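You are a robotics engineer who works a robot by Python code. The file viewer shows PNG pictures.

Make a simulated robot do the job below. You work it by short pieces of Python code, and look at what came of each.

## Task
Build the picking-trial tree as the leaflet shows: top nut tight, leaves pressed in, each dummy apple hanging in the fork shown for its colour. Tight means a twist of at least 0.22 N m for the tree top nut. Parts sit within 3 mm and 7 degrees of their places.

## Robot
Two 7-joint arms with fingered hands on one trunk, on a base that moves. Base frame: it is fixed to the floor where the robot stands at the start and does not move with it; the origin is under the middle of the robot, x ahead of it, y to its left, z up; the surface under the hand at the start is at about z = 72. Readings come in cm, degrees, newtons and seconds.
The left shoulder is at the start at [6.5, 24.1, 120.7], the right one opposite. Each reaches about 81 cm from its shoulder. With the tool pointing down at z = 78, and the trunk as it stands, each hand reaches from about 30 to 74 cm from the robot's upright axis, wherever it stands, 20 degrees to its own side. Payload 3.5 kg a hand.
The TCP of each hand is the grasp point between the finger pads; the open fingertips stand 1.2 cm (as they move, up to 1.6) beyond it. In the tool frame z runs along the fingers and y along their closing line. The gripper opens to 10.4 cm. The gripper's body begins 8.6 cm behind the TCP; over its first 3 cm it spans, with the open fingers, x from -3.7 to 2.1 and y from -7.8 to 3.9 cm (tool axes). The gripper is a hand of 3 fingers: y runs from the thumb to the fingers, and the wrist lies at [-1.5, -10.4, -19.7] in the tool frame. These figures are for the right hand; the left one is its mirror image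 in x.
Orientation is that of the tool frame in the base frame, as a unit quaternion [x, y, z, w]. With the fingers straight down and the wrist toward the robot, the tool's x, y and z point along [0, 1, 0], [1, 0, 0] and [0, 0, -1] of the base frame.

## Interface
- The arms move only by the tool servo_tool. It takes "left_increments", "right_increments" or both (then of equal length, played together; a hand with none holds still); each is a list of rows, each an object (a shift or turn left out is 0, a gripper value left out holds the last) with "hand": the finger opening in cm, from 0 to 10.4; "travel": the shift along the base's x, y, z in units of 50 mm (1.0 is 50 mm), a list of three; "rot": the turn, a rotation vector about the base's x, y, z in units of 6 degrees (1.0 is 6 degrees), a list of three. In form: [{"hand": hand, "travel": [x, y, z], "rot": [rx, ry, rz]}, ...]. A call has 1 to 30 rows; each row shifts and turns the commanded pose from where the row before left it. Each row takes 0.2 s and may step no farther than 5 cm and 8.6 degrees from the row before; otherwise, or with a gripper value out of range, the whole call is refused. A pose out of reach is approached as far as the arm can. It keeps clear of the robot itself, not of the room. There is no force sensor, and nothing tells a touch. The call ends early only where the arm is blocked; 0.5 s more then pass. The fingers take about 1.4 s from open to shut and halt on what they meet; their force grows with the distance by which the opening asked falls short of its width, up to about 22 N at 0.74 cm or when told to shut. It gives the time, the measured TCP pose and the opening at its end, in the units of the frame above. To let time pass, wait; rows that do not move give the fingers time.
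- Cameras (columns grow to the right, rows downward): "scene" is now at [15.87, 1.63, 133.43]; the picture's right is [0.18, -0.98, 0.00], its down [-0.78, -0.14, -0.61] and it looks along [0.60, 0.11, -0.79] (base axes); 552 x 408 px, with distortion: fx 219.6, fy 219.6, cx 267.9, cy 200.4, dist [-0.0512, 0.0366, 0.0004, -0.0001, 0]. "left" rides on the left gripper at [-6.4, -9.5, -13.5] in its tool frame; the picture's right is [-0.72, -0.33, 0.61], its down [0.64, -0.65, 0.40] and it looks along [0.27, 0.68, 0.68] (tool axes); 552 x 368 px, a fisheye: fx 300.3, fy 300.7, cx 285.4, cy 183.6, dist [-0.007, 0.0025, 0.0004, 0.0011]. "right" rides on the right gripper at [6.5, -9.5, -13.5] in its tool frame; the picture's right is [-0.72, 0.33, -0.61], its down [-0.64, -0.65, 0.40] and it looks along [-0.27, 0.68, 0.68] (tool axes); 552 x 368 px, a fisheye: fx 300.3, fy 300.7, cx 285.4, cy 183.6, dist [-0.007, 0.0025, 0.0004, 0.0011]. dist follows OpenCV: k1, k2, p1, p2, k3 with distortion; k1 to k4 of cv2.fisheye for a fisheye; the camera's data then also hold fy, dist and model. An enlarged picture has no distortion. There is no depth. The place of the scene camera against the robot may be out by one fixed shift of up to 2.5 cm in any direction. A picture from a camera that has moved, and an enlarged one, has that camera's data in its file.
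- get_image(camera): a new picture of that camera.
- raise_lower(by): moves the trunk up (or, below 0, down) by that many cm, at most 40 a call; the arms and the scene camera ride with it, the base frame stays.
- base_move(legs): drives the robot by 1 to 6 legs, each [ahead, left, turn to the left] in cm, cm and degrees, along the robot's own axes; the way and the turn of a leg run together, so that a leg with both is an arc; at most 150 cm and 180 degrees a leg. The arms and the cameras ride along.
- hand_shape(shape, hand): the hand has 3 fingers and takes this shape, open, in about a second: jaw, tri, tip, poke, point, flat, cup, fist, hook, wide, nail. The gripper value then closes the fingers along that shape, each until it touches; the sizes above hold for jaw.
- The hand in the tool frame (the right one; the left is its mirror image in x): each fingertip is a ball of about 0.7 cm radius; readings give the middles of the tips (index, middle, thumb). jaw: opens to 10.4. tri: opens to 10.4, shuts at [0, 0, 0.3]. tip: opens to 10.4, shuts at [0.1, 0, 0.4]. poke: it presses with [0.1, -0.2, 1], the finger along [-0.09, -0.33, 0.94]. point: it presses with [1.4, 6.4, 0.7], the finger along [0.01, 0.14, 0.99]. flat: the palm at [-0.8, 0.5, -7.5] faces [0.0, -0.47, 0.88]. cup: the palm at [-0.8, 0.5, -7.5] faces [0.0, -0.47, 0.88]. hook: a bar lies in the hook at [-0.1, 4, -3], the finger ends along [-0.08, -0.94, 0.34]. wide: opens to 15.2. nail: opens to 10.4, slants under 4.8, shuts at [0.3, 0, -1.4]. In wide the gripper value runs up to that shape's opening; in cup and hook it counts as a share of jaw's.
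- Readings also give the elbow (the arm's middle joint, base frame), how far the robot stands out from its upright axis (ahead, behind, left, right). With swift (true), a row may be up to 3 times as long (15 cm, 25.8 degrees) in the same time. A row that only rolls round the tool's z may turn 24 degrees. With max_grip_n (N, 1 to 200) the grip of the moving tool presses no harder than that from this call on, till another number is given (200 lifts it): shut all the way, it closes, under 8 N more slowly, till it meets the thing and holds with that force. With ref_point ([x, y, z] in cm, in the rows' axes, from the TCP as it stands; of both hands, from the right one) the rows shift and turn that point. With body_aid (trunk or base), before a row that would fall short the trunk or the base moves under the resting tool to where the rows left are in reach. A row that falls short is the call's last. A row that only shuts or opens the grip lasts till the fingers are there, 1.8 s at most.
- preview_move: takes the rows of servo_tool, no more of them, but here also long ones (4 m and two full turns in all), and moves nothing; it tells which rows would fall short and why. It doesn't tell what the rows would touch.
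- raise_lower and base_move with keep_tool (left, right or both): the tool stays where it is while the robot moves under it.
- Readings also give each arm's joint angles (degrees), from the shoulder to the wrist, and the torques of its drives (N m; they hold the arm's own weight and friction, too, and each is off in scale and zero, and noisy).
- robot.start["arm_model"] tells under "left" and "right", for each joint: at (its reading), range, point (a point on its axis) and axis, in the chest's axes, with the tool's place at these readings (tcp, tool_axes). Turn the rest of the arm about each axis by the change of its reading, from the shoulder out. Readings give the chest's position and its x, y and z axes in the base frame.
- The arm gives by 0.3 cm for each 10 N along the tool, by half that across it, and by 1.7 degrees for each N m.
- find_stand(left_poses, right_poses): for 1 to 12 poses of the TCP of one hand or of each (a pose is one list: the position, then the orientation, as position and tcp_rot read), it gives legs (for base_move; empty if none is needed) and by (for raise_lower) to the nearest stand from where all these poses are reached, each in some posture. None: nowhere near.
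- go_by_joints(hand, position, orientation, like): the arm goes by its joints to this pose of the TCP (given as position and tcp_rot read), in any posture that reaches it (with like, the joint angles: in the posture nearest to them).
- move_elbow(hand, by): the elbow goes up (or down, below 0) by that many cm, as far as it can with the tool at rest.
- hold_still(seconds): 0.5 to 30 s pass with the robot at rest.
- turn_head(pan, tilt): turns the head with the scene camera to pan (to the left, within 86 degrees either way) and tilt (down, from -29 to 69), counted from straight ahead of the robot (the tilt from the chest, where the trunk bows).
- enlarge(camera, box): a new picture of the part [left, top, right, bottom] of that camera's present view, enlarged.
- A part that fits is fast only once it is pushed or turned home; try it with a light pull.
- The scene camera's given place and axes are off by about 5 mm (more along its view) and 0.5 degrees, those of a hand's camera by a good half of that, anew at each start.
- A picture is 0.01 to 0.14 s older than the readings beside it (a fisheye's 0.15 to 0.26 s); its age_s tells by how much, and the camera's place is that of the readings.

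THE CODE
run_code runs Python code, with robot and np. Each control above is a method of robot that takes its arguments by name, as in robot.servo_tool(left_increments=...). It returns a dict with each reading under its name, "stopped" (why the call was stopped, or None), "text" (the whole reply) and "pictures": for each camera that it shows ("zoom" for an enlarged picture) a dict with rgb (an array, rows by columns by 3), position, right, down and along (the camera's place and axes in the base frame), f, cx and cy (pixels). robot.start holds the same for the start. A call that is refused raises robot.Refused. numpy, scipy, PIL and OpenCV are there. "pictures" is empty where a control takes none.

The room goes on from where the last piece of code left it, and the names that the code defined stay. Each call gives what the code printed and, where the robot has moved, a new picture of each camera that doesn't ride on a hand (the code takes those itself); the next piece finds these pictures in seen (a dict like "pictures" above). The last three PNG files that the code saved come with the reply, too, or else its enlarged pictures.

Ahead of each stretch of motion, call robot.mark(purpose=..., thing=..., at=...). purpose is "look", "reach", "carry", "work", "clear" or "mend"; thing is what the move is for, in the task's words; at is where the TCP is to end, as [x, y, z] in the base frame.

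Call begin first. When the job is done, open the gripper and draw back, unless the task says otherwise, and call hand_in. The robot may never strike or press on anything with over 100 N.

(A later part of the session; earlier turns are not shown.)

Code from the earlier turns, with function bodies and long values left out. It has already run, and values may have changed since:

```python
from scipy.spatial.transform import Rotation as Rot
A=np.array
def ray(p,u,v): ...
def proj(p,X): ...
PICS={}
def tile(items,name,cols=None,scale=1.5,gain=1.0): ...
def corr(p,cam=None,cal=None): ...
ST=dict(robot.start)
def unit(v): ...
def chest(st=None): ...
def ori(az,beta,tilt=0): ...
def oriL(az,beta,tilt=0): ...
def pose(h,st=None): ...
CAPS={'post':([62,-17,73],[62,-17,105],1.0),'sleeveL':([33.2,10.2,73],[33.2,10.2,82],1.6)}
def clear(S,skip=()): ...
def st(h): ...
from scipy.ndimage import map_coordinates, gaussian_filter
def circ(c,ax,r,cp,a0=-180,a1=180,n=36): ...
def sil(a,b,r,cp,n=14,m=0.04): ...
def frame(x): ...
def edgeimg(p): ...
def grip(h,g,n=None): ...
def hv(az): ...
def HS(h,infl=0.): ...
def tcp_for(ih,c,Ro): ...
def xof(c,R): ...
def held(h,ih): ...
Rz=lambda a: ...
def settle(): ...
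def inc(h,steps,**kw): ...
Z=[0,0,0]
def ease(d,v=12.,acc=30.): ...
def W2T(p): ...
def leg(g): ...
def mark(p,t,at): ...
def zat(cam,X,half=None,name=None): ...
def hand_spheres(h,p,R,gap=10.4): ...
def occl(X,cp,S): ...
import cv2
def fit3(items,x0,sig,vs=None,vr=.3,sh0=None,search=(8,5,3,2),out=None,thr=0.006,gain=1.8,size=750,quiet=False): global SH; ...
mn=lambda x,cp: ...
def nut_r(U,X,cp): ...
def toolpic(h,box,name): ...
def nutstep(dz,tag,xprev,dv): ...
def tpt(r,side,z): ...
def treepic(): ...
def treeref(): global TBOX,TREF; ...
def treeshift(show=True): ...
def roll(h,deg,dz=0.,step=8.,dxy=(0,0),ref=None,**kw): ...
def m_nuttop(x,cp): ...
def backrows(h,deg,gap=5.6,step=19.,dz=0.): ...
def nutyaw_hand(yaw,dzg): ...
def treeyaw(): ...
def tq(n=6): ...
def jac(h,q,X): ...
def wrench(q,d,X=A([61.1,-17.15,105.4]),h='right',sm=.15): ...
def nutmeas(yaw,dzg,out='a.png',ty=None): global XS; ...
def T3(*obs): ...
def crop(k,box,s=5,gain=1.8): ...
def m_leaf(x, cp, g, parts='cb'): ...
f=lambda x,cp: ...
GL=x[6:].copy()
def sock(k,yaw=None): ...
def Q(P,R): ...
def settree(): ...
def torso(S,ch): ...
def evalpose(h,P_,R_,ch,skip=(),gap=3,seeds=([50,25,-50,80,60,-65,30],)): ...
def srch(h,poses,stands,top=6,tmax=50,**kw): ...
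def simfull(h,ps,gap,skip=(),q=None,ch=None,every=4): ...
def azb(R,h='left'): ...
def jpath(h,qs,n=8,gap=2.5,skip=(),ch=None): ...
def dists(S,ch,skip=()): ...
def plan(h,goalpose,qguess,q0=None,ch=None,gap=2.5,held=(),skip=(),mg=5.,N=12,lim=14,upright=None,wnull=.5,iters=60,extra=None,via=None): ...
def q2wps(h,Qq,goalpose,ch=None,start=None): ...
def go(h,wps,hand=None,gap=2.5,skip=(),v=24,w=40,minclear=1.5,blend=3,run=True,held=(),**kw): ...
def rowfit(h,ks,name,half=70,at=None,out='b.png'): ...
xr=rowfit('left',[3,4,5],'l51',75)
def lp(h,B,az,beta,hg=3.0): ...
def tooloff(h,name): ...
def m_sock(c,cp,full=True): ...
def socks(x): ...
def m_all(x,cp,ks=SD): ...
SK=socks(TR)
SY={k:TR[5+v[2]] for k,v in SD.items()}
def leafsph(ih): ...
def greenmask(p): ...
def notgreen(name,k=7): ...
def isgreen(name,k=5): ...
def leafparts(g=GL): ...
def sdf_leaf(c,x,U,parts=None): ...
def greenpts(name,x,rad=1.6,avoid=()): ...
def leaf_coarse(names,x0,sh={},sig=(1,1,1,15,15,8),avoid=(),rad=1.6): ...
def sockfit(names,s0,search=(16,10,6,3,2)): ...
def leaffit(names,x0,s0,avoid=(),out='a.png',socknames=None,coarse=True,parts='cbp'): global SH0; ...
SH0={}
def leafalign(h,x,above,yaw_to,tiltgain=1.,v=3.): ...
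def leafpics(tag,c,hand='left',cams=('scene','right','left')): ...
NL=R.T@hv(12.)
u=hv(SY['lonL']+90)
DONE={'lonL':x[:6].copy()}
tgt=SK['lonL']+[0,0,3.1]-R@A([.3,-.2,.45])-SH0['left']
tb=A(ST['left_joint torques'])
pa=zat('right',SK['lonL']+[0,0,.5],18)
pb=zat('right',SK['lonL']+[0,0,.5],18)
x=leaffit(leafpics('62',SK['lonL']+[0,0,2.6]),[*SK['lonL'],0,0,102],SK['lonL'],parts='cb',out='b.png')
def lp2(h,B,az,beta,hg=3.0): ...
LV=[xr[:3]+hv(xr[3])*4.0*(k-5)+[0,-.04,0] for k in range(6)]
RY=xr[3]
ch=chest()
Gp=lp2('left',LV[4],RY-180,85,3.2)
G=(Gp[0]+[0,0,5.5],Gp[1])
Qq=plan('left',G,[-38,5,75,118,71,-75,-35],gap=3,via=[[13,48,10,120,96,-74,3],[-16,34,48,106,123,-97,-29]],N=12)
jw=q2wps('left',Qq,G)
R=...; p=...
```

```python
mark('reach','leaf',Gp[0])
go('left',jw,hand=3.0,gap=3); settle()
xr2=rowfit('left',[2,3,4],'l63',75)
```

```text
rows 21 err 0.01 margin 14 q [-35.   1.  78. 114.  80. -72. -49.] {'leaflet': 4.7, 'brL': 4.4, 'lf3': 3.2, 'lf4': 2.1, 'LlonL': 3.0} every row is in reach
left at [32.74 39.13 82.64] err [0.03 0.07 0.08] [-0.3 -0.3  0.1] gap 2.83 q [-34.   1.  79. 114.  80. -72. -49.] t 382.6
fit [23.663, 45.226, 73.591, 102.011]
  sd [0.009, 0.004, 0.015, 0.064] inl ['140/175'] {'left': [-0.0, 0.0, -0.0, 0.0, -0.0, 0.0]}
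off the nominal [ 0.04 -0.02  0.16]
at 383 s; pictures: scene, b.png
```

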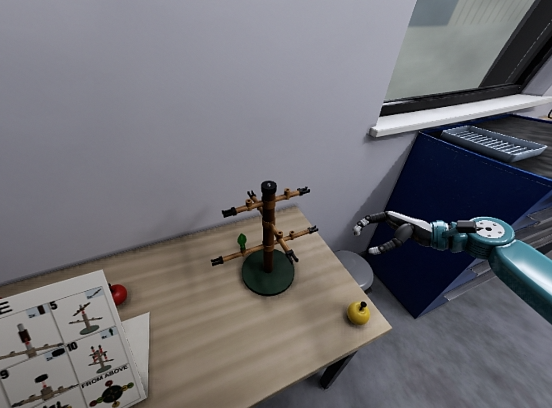

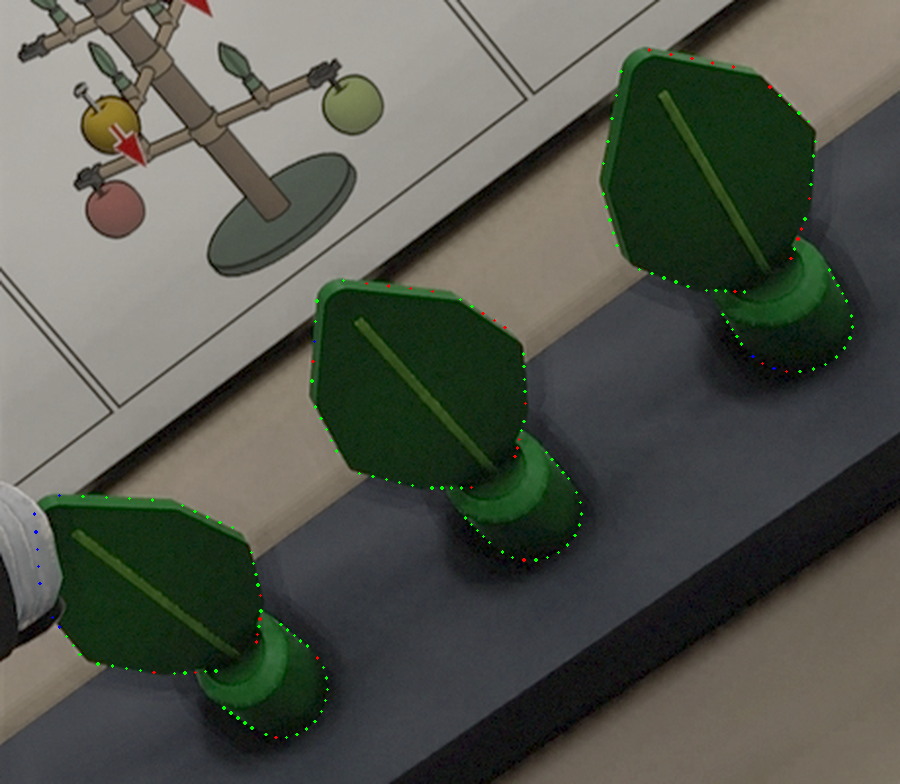

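```python
def pickleaf(h,k,xrow,az,beta,hg,nb,tag,dest):
    s=1 if h=='right' else -1; c=h[0]
    p,R=pose(h); tgt,_=lp2(h,xrow[:3],az,beta,hg)
    inc(h,ease(tgt-(p+tooloff(h,ROWPIC))/2,10)); settle()
    zat(h,xrow[:3]+[0,0,3],60,c+tag); S=HS(h,.1)
    def mod(x,cp):
        L=m_leaf(x,cp,GL)
        for d in nb: L+=m_leaf([*(x[:3]+4*d*hv(x[5])),*x[3:]],cp,GL)
        return L
    xa=fit3([(c+tag,mod,lambda U,X,cp:occl(X,cp,S))],[*xrow[:3],0,0,xrow[3]],[.3,.3,.15,0,0,.5],vs={h:.001},vr=.001,out='b.png',search=(16,12,8,5,3,2),thr=.004)
    p,R=pose(h); e=R.T@(xa[:3]+[0,0,hg]-tooloff(h,c+tag))-A([-.27*s,-.22,.37]); print('pinch error',e.round(2))
    if np.abs(e).max()>.6: raise RuntimeError('check')
    if np.abs(e[:2]).max()>.22: inc(h,[(R@e*.9,Z,1)]); e*=.1
    ih=(A([-.27*s,-.22,.37])+e-R.T@[0,0,hg],R.T@Rz(xa[5]))
    grip(h,0,15); CAPS.pop('lf%d'%k,None); mark('carry','leaf',dest+[0,0,3.5])
    inc(h,[([0,0,.4],Z,1),([0,0,1.6],Z,1),([0,0,3],Z,1),([0,0,3],Z,1)]); settle()
    p,R=pose(h); n=c+tag+'b'; zat(h,p+[0,0,-1.2],62,n); off=tooloff(h,n); xg=xof(off+R@ih[0],R@ih[1])
    xl=leaf_coarse([n],xg,sig=(.2,.2,.2,8,8,4),rad=1.0)
    xl=fit3([(n,lambda x,cp:m_leaf(x,cp,GL,'cbp'),notgreen(n))],xl,[.2,.2,.2,4,4,3],vs={h:.001},vr=.001,out='a.png',search=(6,4,3,2),thr=.004)
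    ih=(R.T@(xl[:3]-off),R.T@frame(xl)[1]); print('in hand',ih[0].round(2),'normal',ih[1][:,1].round(2),ST[h+'_fingertips']); return ih
ROWPIC='l63'
IHl=pickleaf('left',4,xr2,RY-180,85,3.2,[-1],'64',SK['midF'])
```

```text
left at [23.92 45.13 77.14] gap 2.83 tq [-4.77, 4.67, 2.99, 4.57, 0.56, 0.31, 0.07]
fit [23.58, 45.045, 73.502, 0.0, 0.0, 101.525]
  sd [0.02, 0.011, 0.022, 0.226] inl ['35/53'] {'left': [0.0, 0.0, 0.0, -0.0, -0.0, 0.0]}
pinch error [ 0.01 -0.19 -0.15]
gap 0.0 [[-0.57, 0.52, 0.43], [1.17, 0.49, 0.43], [-0.02, -0.81, 0.42]] p [23.91 45.14 77.17]
left at [24.21 45.06 85.31] gap 0.0 tq [-5.84, 3.98, 3.59, 4.48, 0.5, 0.38, 0.06]
fit [24.25, 45.122, 81.716, -1.789, 3.154, 99.262]
  sd [0.045, 0.029, 0.07, 0.217, 0.314, 1.164] inl ['39/43'] {'left': [0.0, -0.0, 0.0, 0.0, -0.0, -0.0]}
in hand [ 0.53 -0.6   3.45] normal [-0.02 -0.97 -0.23] [[-0.72, 0.36, 0.4], [1.17, 0.49, 0.43], [0.04, -0.55, 0.35]]
at 388 s; pictures: scene, b.png, a.png
```

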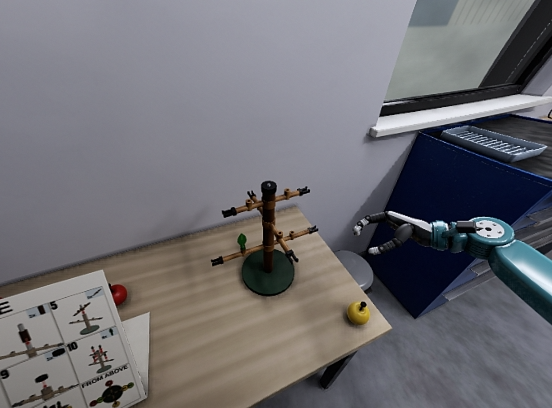

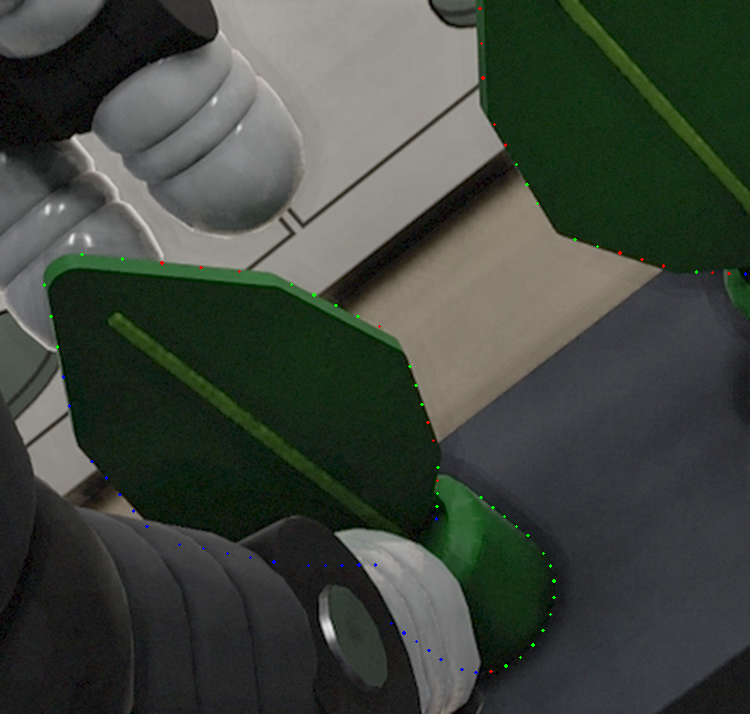

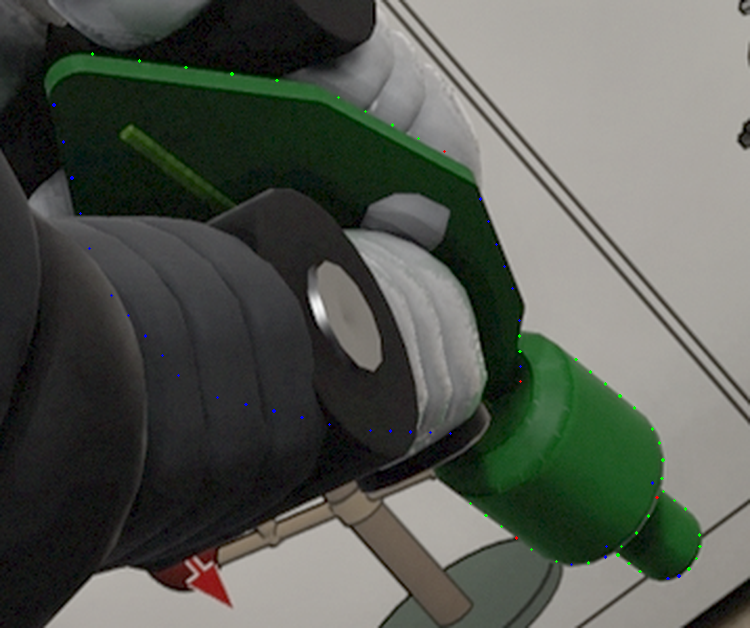

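```python
G=tcp_for(IHl,SK['midF']+[0,0,2.2],Rz(SY['midF'])); print(W2T(G[0]),azb(G[1]))
Qq=plan('left',G,[75,-4,-15,47,53,-87,-46],held=leafsph(IHl),gap=0.3,via=[[-16,34,48,106,123,-97,-29],[40,45,0,110,90,-90,0]],N=14); jw=q2wps('left',Qq,G)
for q,(p,R) in zip(Qq[1:],jw): print(q.round(0),W2T(p).round(0),azb(R))
go('left',jw,gap=.3,held=leafsph(IHl),run=False)
```

```text
[ 62.72 -28.95 102.32] (-179, 76, 13)
plan cost 15.6 t 2.9 min clear [3.2, 5.0, 5.5, 5.0, 5.0, 5.1, 5.0, 5.0, 5.7, 5.3, 4.9, 4.7, 4.8, 4.9, 1.6]
[-34.   8.  77. 117.  90. -81. -44.] [36. 34. 88.] (-104, 71, 13)
[-31.  14.  72. 117.  99. -87. -43.] [39. 28. 90.] (-116, 63, 18)
[-26.  20.  65. 116. 106. -91. -43.] [41. 23. 93.] (-129, 56, 24)
[-19.  26.  56. 115. 111. -93. -42.] [43. 18. 96.] (-141, 51, 30)
[-10.  32.  46. 113. 115. -94. -42.] [45. 13. 99.] (-154, 48, 35)
[  1.  36.  35. 112. 117. -93. -41.] [ 46.   9. 101.] (-165, 48, 37)
[ 13.  39.  23. 109. 115. -92. -40.] [ 49.   5. 103.] (-173, 49, 38)
[ 25.  40.  12. 106. 111. -90. -40.] [ 52.   1. 105.] (-178, 52, 36)
[ 37.  38.   2. 101. 105. -89. -39.] [ 55.  -3. 106.] (179, 57, 32)
[ 48.  35.  -8.  95.  97. -89. -38.] [ 58.  -7. 107.] (178, 61, 28)
[ 58.  29. -16.  87.  90. -88. -38.] [ 61. -12. 107.] (179, 66, 24)
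[ 65.  23. -23.  77.  82. -85. -38.] [ 63. -17. 106.] (180, 70, 20)
[ 70.  15. -28.  67.  76. -81. -38.] [ 63. -23. 105.] (-179, 73, 17)
[ 74.   6. -34.  57.  71. -77. -38.] [ 63. -29. 102.] (-179, 76, 13)
rows 23 err 0.02 margin 22 q [ 75.   7. -37.  57.  74. -75. -37.] {'leaflet': 4.7, 'post': 2.8, 'brM': 1.6, 'brT': 3.3, 'lf2': 4.7, 'lf3': 2.7} every row is in reach
at 388 s; pictures: scene
```

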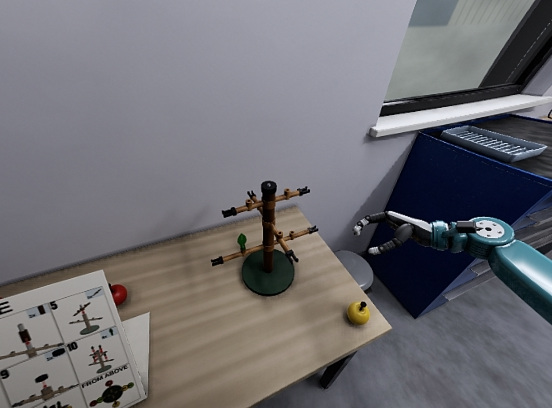

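```python
go('left',jw,gap=.3,held=leafsph(IHl),minclear=1.4); settle()
N=leafpics('65',SK['midF']+[0,0,3.3]); tile([PICS[n] for n in N],'b.png',gain=1.6,cols=3,scale=1.1)
SH0={'scene':A([-.25,-.03,.1]),'right':A([0,.1,-.1])}
x=leaffit(N,held('left',IHl),SK['midF'],socknames=N[1:])
```

```text
rows 23 err 0.02 margin 22 q [ 75.   7. -37.  57.  74. -75. -37.] {'leaflet': 4.7, 'post': 2.8, 'brM': 1.6, 'brT': 3.3, 'lf2': 4.7, 'lf3': 2.7} every row is in reach
left at [ 62.43 -28.99 102.24] err [-0.27 -0.11 -0.08] [-0.1 -0.1 -0. ] gap 0.0 q [ 73.   6. -34.  58.  71. -76. -37.] t 393.2
fit [67.065, -15.2, 98.757, -2.611, -0.761, 7.617, 67.73, -15.33, 96.591]
  sd [0.022, 0.023, 0.023, 0.216, 0.233, 0.51, 0.02, 0.02, 0.02] inl ['30/49', '28/39', '16/25', '26/28', '10/19'] {'left': [-0.17, 0.34, 0.47, -0.0, -0.16, 0.05], 'right': [-0.04, -0.06, -0.04, -0.04, 0.24, -0.04], 'scene': [-0.09, -0.04, 0.02, -0.15, 0.05, -0.01]}
peg tip - socket [-0.65  0.08  1.07] collar over socket 2.17 tilt [-2.6 -0.8] yaw 7.6
at 394 s; pictures: scene, b.png, a.png
```

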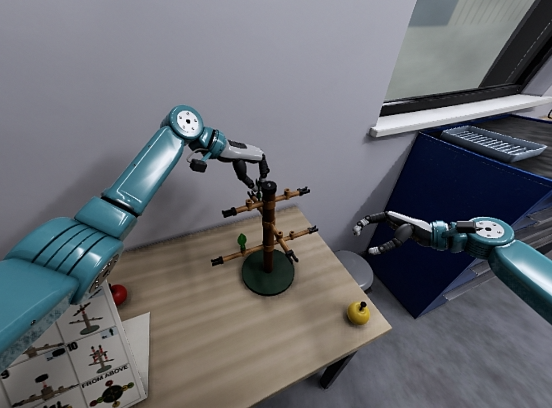

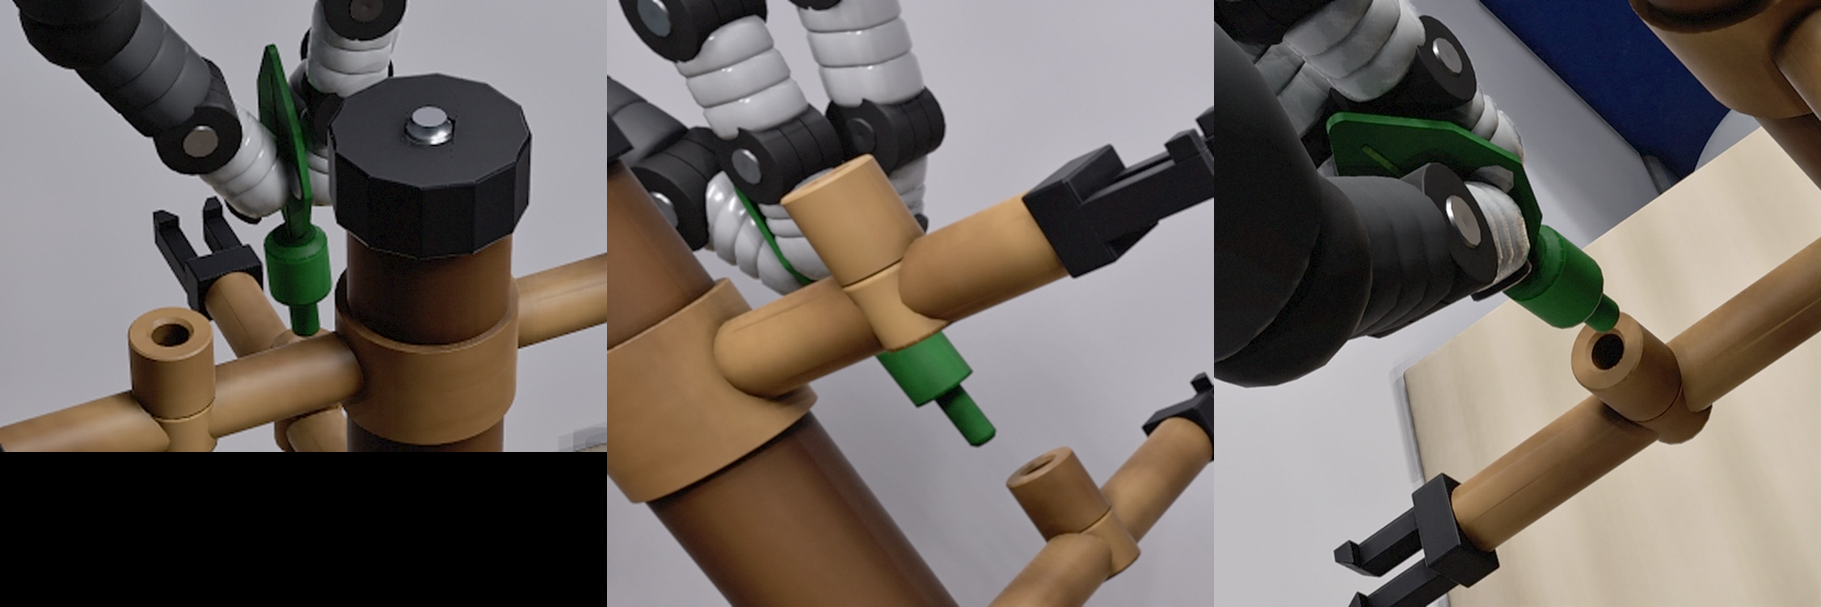

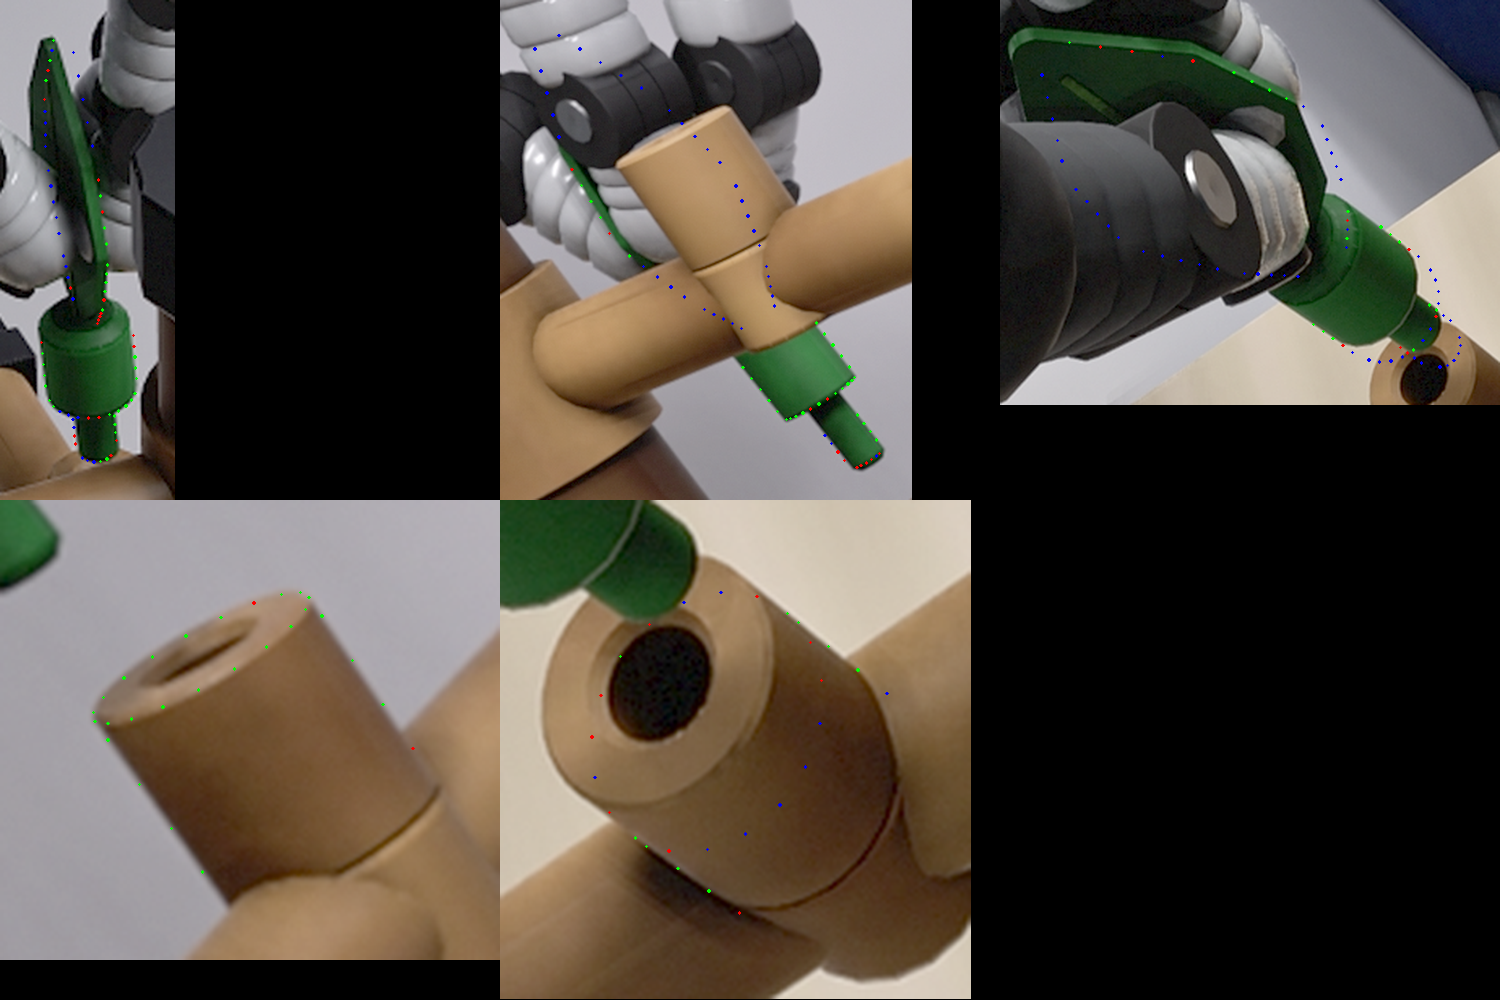

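```python
def coarse2d(name,Ls,sh=0,rng=.7,hide=None):
    """camera shift (across the view) that lays the model's curves on the picture's edges"""
    p=PICS[name]; c=corr(p); c['position']=c['position']+sh; U=[proj(c,l) for l in Ls]; T=np.vstack([np.gradient(u,axis=0) for u in U]); U=np.vstack(U); X=np.vstack(Ls)
    T/=np.maximum(np.linalg.norm(T,axis=1),1e-9)[:,None]; N=np.stack([-T[:,1],T[:,0]],1)
    G=[gaussian_filter(g,1.) for g in edgeimg(p)]; Gs=[np.gradient(g) for g in G]; H,W=G[0].shape; m=X.mean(0); dist=np.linalg.norm(m-c['position']); sc=c['f']/dist; w=int(rng*sc)
    ok=np.ones((H,W)) if hide is None else 1.-hide
    du,dv=np.meshgrid(np.arange(-w,w+1,1.5),np.arange(-w,w+1,1.5)); S=np.zeros(du.shape)
    for u,n in zip(U,N):
        iu=np.clip((u[0]+du).round().astype(int),0,W-1); iv=np.clip((u[1]+dv).round().astype(int),0,H-1)
        g=np.sqrt(sum((gx[iv,iu]*n[0]+gy[iv,iu]*n[1])**2 for gy,gx in Gs)/3); S+=np.minimum(g,.012)*ok[iv,iu]
    S*=1-.1*(du**2+dv**2)/w**2; k=np.unravel_index(S.argmax(),S.shape); u0=proj(c,m)[0]; o,d=ray(c,u0[0]+du[k],u0[1]+dv[k])
    return sh+m-(o+d*dist)
def m_sock(c,cp,full=True):
    z=A([0,0,1.]); L=[circ(c,z,.747,cp,n=24)]
    if full: L+=sil(c-z*1.15,c-z*.1,.747,cp,4)
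    return L
def sockfit(names,s0,search=(4,3,2)):
    sh={k:A(v,float).copy() for k,v in SH0.items()}
    for n in names:
        cam=PICS[n]['cam']; cp=corr(PICS[n])['position']; hide=cv2.dilate(greenmask(PICS[n]),np.ones((7,7),np.uint8))
        sh[cam]=coarse2d(n,m_sock(A(s0),cp)+[circ(A(s0)-[0,0,.08],A([0,0,1.]),.345,cp,n=14)],sh.get(cam,np.zeros(3))*.5,hide=hide)
    x=fit3([(n,lambda x,cp:m_sock(x,cp),isgreen(n)) for n in names],s0,[.02,.02,.02],vs={'scene':.3,'right':.3,'left':.3},vr=.01,search=search,quiet=True,sh0=sh)
    return x,{**sh,**{k:v.copy() for k,v in SH.items()}}
SH0={'scene':A([-.25,-.03,.1]),'right':A([0,.1,-.1])}
N=['s65','r65','l65']; st('left')
x=leaffit(N,held('left',IHl),SK['midF'],socknames=N[1:])
```

```text
left p [ 67.11 -15.31 102.23] z [-0.01 -0.24 -0.97] y [ 0.23 -0.95  0.23] gap 0.0 q [ 73.   6. -34.  58.  71. -76. -37.] elbow [ 44.  13. 109.] t 393.7
fit [67.069, -15.16, 98.721, -4.432, -0.292, 6.694, 67.73, -15.33, 96.593]
  sd [0.022, 0.022, 0.022, 0.22, 0.216, 0.568, 0.02, 0.02, 0.02] inl ['40/51', '31/41', '40/47', '23/32', '22/25'] {'left': [-0.15, 0.38, -0.0, -0.22, 0.22, -0.02], 'right': [-0.1, -0.09, -0.04, -0.23, -0.1, -0.07], 'scene': [-0.3, 0.02, 0.16, 0.25, 0.03, 0.07]}
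peg tip - socket [-0.66  0.09  1.03] collar over socket 2.13 tilt [-4.4 -0.3] yaw 6.7
at 394 s; pictures: a.png
```

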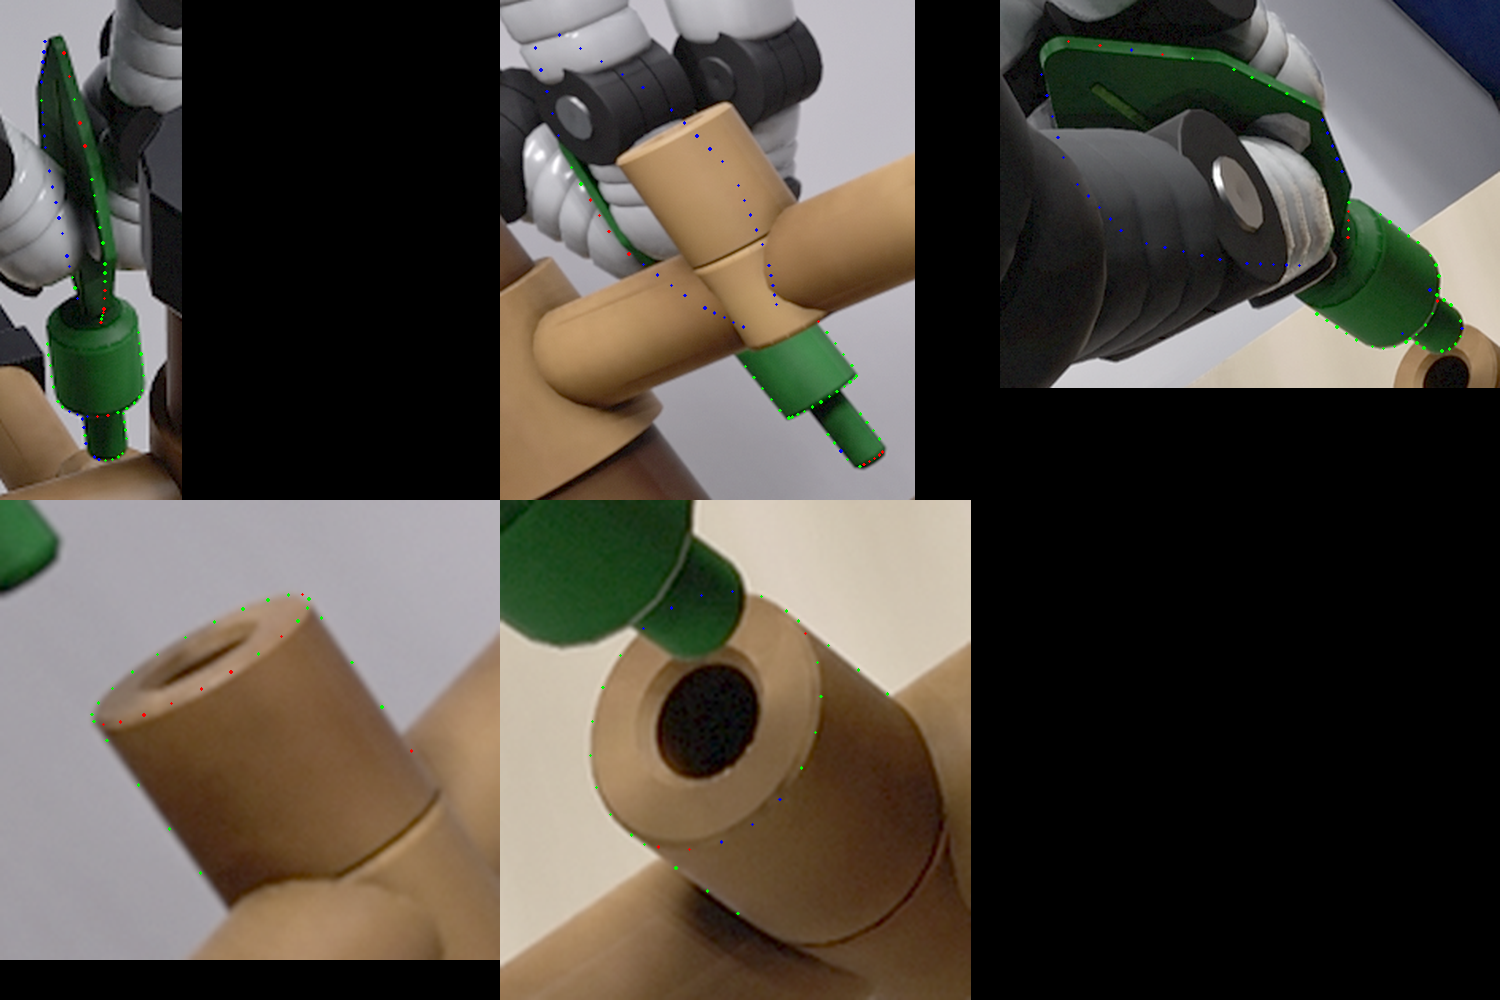

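```python
xg=leafalign('left',x,.42,SY['midF']-2)
N=leafpics('66',SK['midF']+[0,0,3]); x=leaffit(N,xg,SK['midF'],socknames=N[1:])
```

```text
left at [ 67.83 -15.55 101.55] gap 0.0 tq [15.82, -0.31, 3.1, 4.41, 0.34, 0.48, 0.06]
fit [67.796, -15.298, 98.098, 0.105, -0.998, 18.118, 67.728, -15.331, 96.595]
  sd [0.021, 0.021, 0.021, 0.189, 0.206, 0.736, 0.02, 0.02, 0.02] inl ['40/48', '30/40', '37/50', '26/32', '26/27'] {'left': [-0.22, 0.28, -0.0, -0.25, 0.01, -0.04], 'right': [0.02, 0.04, -0.07, 0.02, 0.19, 0.03], 'scene': [-0.33, 0.01, 0.18, -0.07, -0.08, 0.01]}
peg tip - socket [0.09 0.03 0.4 ] collar over socket 1.5 tilt [ 0.1 -1. ] yaw 18.1
at 395 s; pictures: scene, a.png
```

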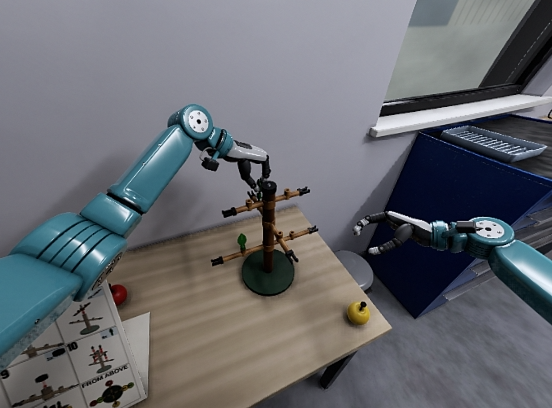

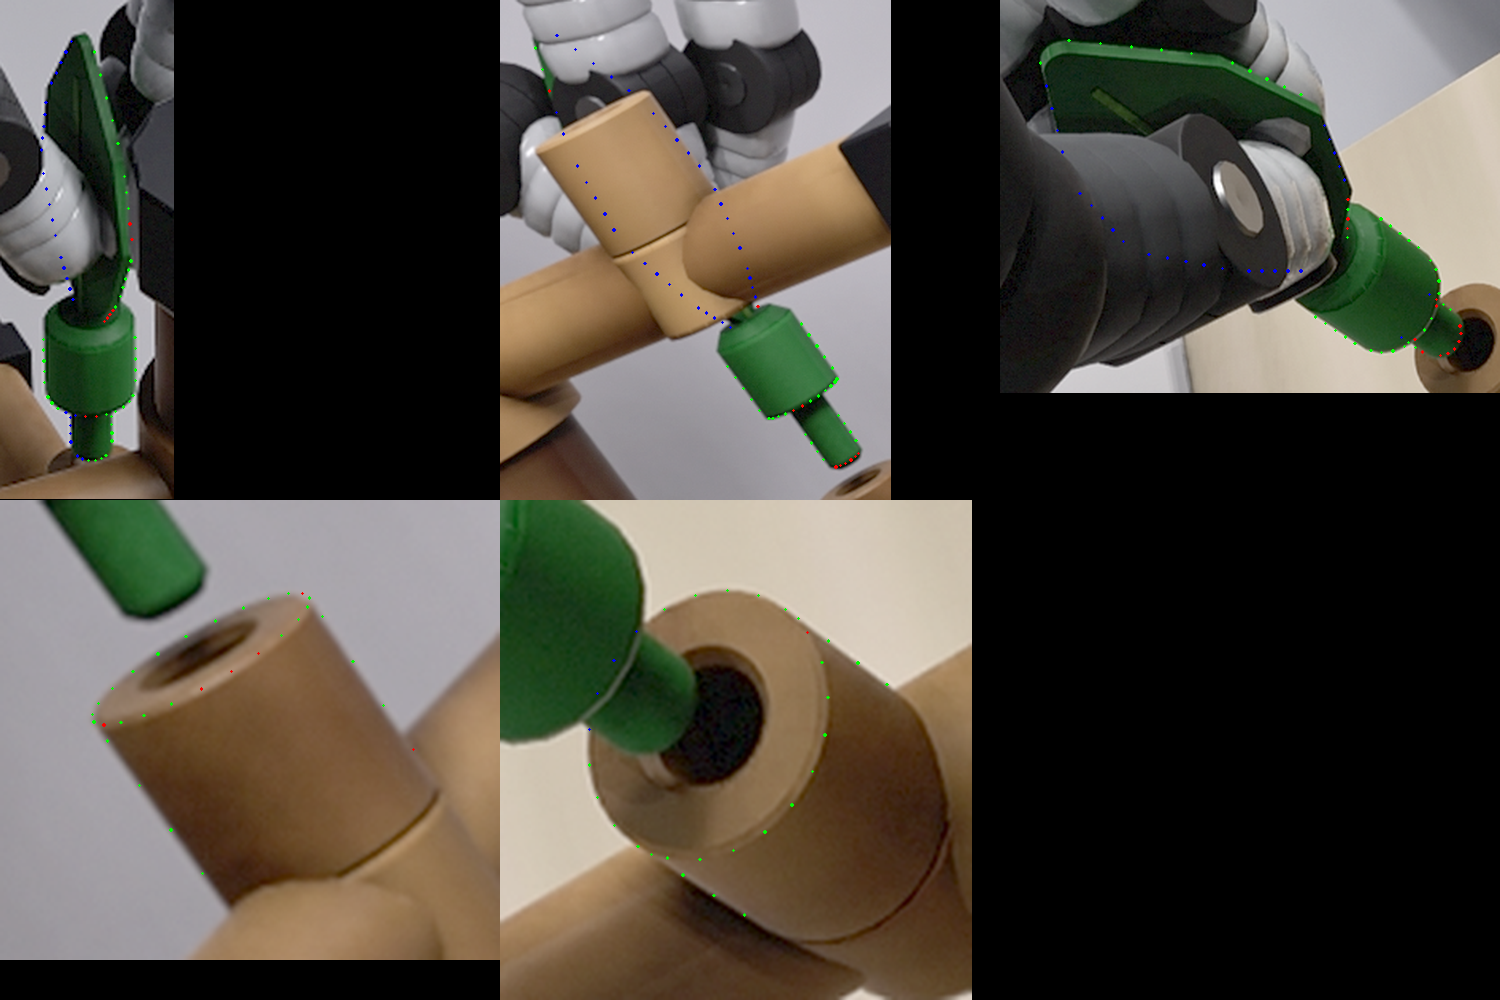

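```python
def leafenter(h,x,yaw_to,depth=.45):
    c,R=frame(x); t=c-R[:,2]*GL[11]-x[6:9]; dy=(yaw_to-x[5]+90)%180-90
    inc(h,[([-t[0]*.9,-t[1]*.9,-.12],[0,0,dy*.5],1),([0,0,-(t[2]+depth-.12)],[0,0,dy*.5],3)]); settle()
    return x[:6]+[-t[0],-t[1],-t[2]-depth,0,0,dy]
xg=leafenter('left',x,SY['midF'])
N=leafpics('67',SK['midF']+[0,0,2.4]); x=leaffit(N,xg,SK['midF'],socknames=N[1:],parts='cb')
```

```text
left at [ 67.89 -15.52 100.79] gap 0.0 tq [15.55, -0.61, 2.18, 3.65, 0.07, 0.39, 0.01]
fit [67.731, -15.324, 97.393, -0.301, 0.202, 14.348, 67.729, -15.329, 96.594]
  sd [0.021, 0.021, 0.021, 0.209, 0.273, 0.519, 0.02, 0.02, 0.02] inl ['34/43', '25/27', '30/37', '22/28', '21/22'] {'left': [-0.18, 0.4, 0.04, -0.13, 0.01, -0.02], 'right': [-0.11, -0.13, -0.01, -0.05, 0.16, -0.02], 'scene': [-0.29, 0.03, 0.16, 0.01, -0.02, 0.04]}
peg tip - socket [-0.  -0.  -0.3] collar over socket 0.8 tilt [-0.3  0.2] yaw 14.3
at 397 s; pictures: scene, a.png
```

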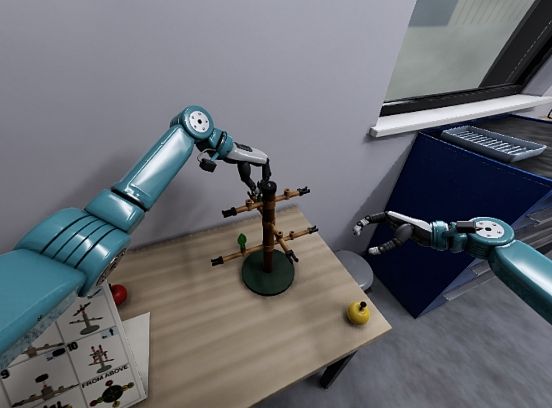

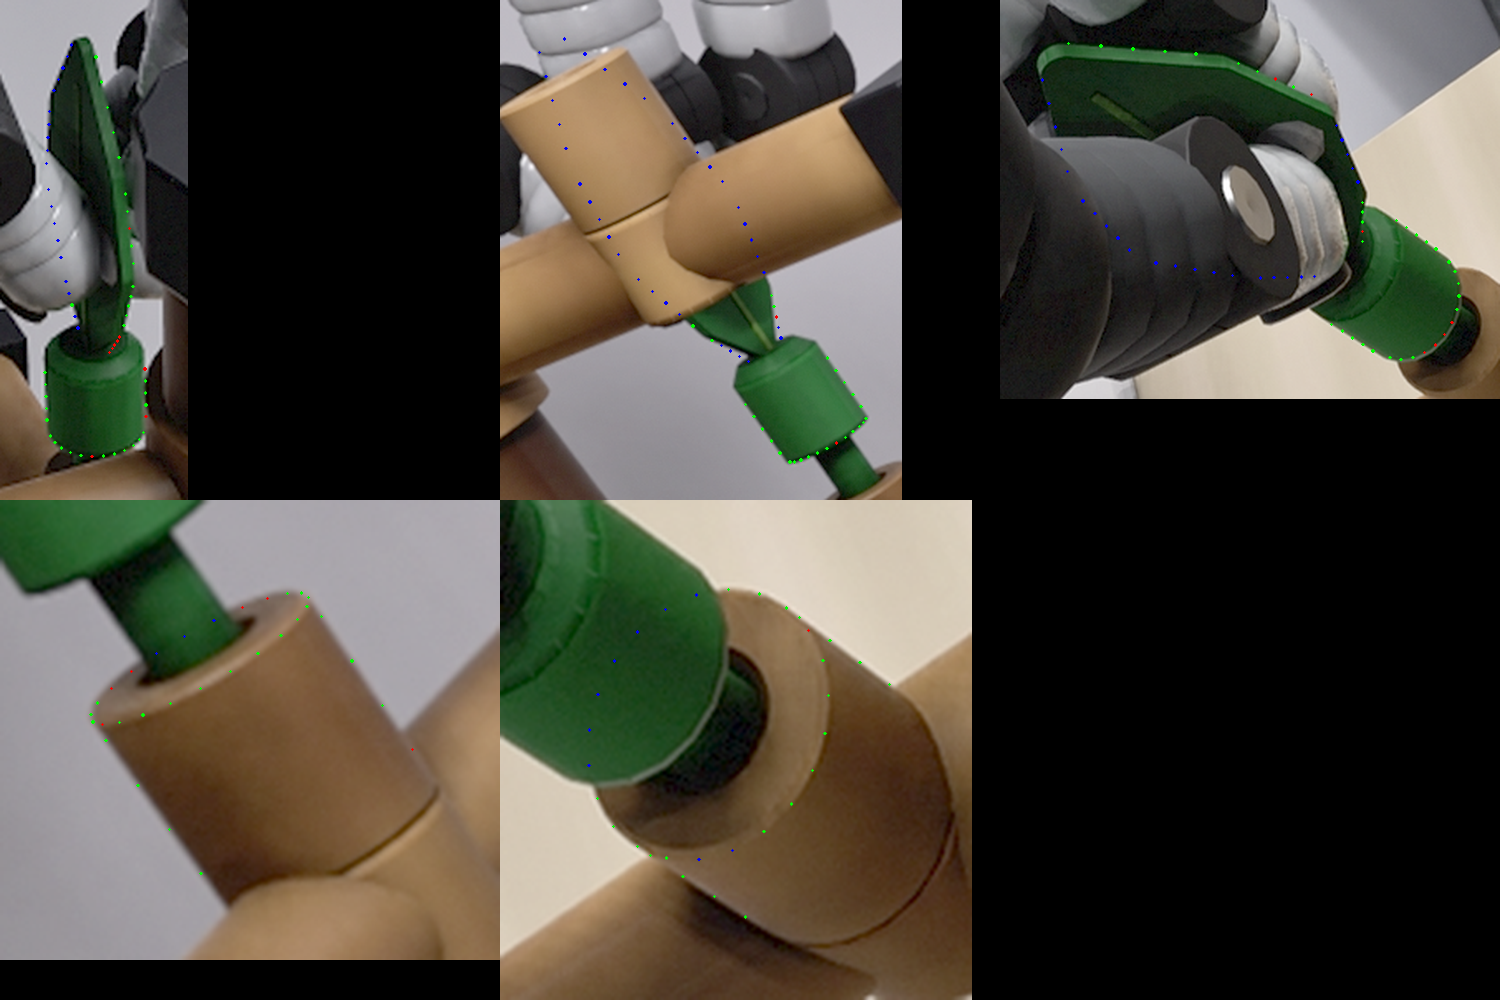

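```python
def leafpress(h,k,x,view,over=.6,pull=.33):
    mark('work','leaf',pose(h)[0]-[0,0,1]); tb=A(ST[h+'_joint torques']); d=x[2]-x[8]+.08
    F=lambda:wrench(ST[h+'_joint angles'],A(ST[h+'_joint torques'])-tb,X=SK[k]+[0,0,3],h=h,sm=.1)
    inc(h,[([0,0,-d],Z,2),([0,0,-over],Z,2)]); settle(); F(); pa=zat(view,SK[k]+[0,0,.6],20)
    inc(h,[([0,0,over+pull],Z,3)]); settle(); F(); pb=zat(view,SK[k]+[0,0,.6],20)
    tile([pa,pb],'a.png',gain=1.6,scale=1.3); return F
F=leafpress('left','midF',x,'right')
```

```text
left at [ 67.78 -15.62  99.94] gap 0.0 tq [10.18, -0.15, 0.45, 1.5, -0.43, -0.39, -0.15]
[-0.63 -0.25 -8.19  0.02 -0.    0.  ] [0.73 0.86 0.89 0.09 0.1  0.09]
left at [ 67.81 -15.57 100.09] gap 0.0 tq [16.38, -0.66, 3.16, 4.62, 0.37, 0.67, -0.02]
[-0.02  0.15  4.26 -0.02  0.01  0.  ] [0.73 0.85 0.89 0.09 0.1  0.09]
at 399 s; pictures: scene, a.png
```

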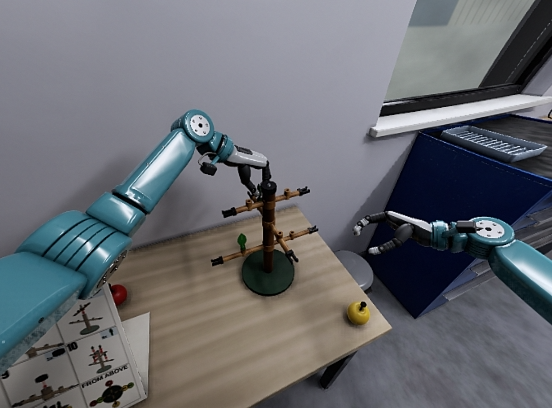

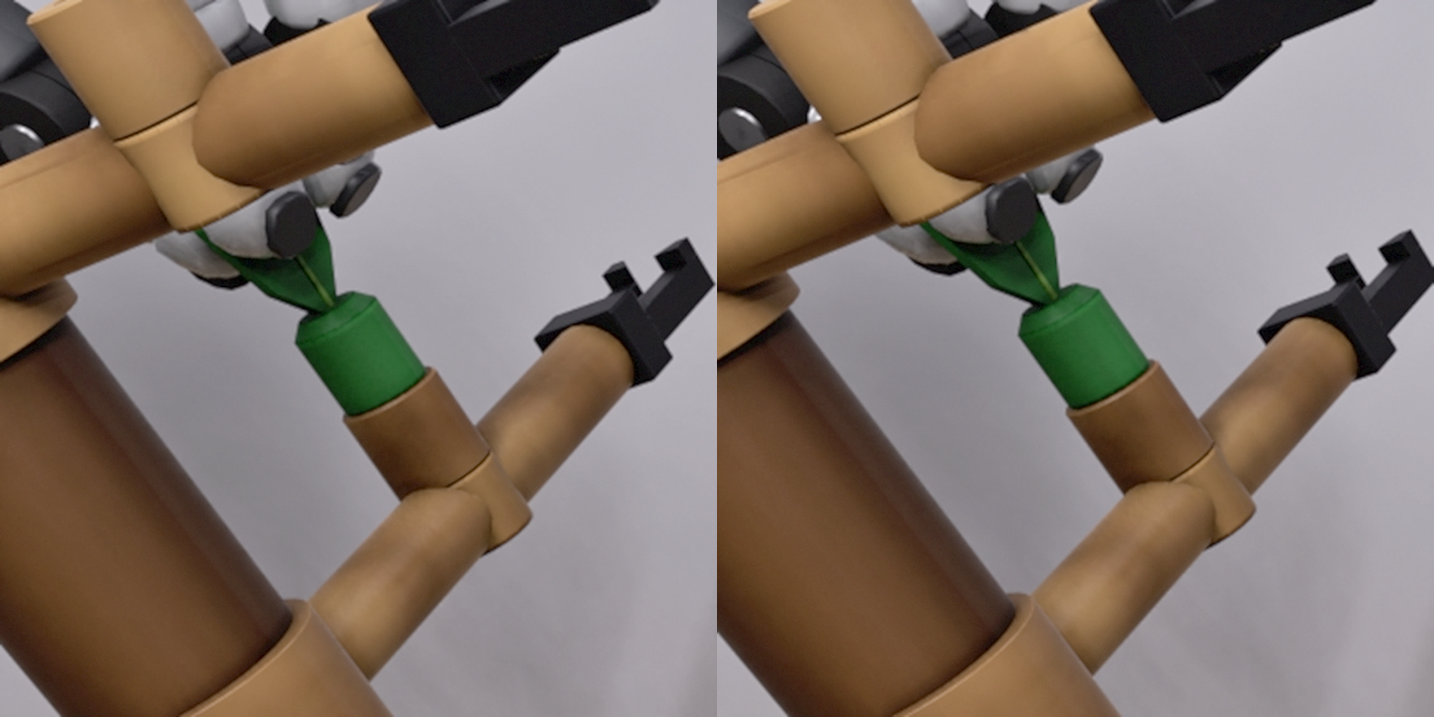

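```python
def leafleave(h,k,away,back=.6):
    inc(h,[([0,0,-back],Z,2)]); mark('clear','leaf',pose(h)[0]+away); grip(h,3.0,15); inc(h,ease(away,14)); CAPS['L'+k]=(SK[k]+[0,0,1],SK[k]+[0,0,5],1.1)
def checkleaf(k,yaw,tag,sn=None):
    N=leafpics(tag,SK[k]+[0,0,2.6]); x=leaffit(N,[*(SK[k]-[0,0,.05]),0,0,yaw],SK[k],parts='cb',out='b.png',socknames=[N[i] for i in sn] if sn else None,coarse=False); DONE[k]=x[:6].copy(); return x
leafleave('left','midF',A([0,0,5.5])); settle()
x=checkleaf('midF',14,'68',sn=(1,2))
Gp=lp2('left',LV[3],RY-180,90,3.2); G=(Gp[0]+[0,0,5.5],Gp[1])
Qq=plan('left',G,[-38,0,75,120,71,-75,-35],gap=3,via=[[37,38,2,101,105,-89,-39],[-10,32,46,113,115,-94,-42]],N=13); jw=q2wps('left',Qq,G)
go('left',jw,gap=3,run=False)
```

```text
left at [ 67.86 -15.62 100.04] gap 0.0 tq [14.12, -0.43, 2.05, 2.85, -0.11, 0.34, -0.12]
gap 2.93 [[-0.54, 2.2, 0.35], [1.05, 2.18, 0.43], [-0.08, -2.33, 0.27]] p [ 67.9  -15.58  99.59]
left at [ 67.77 -15.42 105.03] gap 2.96 tq [16.78, -0.98, 3.08, 3.9, 0.52, 0.41, -0.01]
fit [67.757, -15.305, 96.506, -0.039, 0.423, 14.958, 67.731, -15.33, 96.594]
  sd [0.024, 0.025, 0.022, 0.236, 0.272, 0.292, 0.02, 0.02, 0.02] inl ['44/49', '34/36', '7/16', '13/16', '12/22'] {'left': [0.01, -0.04, 0.42, 0.02, -0.03, 0.03], 'right': [-0.31, -0.21, -0.17, 0.05, 0.03, -0.02], 'scene': [-0.32, 0.07, 0.07, -0.05, 0.0, -0.01]}
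peg tip - socket [ 0.02  0.03 -1.19] collar over socket -0.09 tilt [-0.   0.4] yaw 15.0
plan cost 16.6 t 1.5 min clear [1.5, 4.7, 4.9, 4.8, 5.0, 5.5, 4.9, 5.0, 5.0, 5.0, 5.0, 5.1, 4.5, 2.1]
rows 23 err 0.01 margin 16 q [-35.  -7.  74. 125.  72. -68. -47.] {'leaflet': 4.6, 'post': 3.0, 'brT': 4.7, 'lf2': 3.2, 'lf3': 2.1, 'LmidF': 2.1} every row is in reach
at 404 s; pictures: scene, b.png
```

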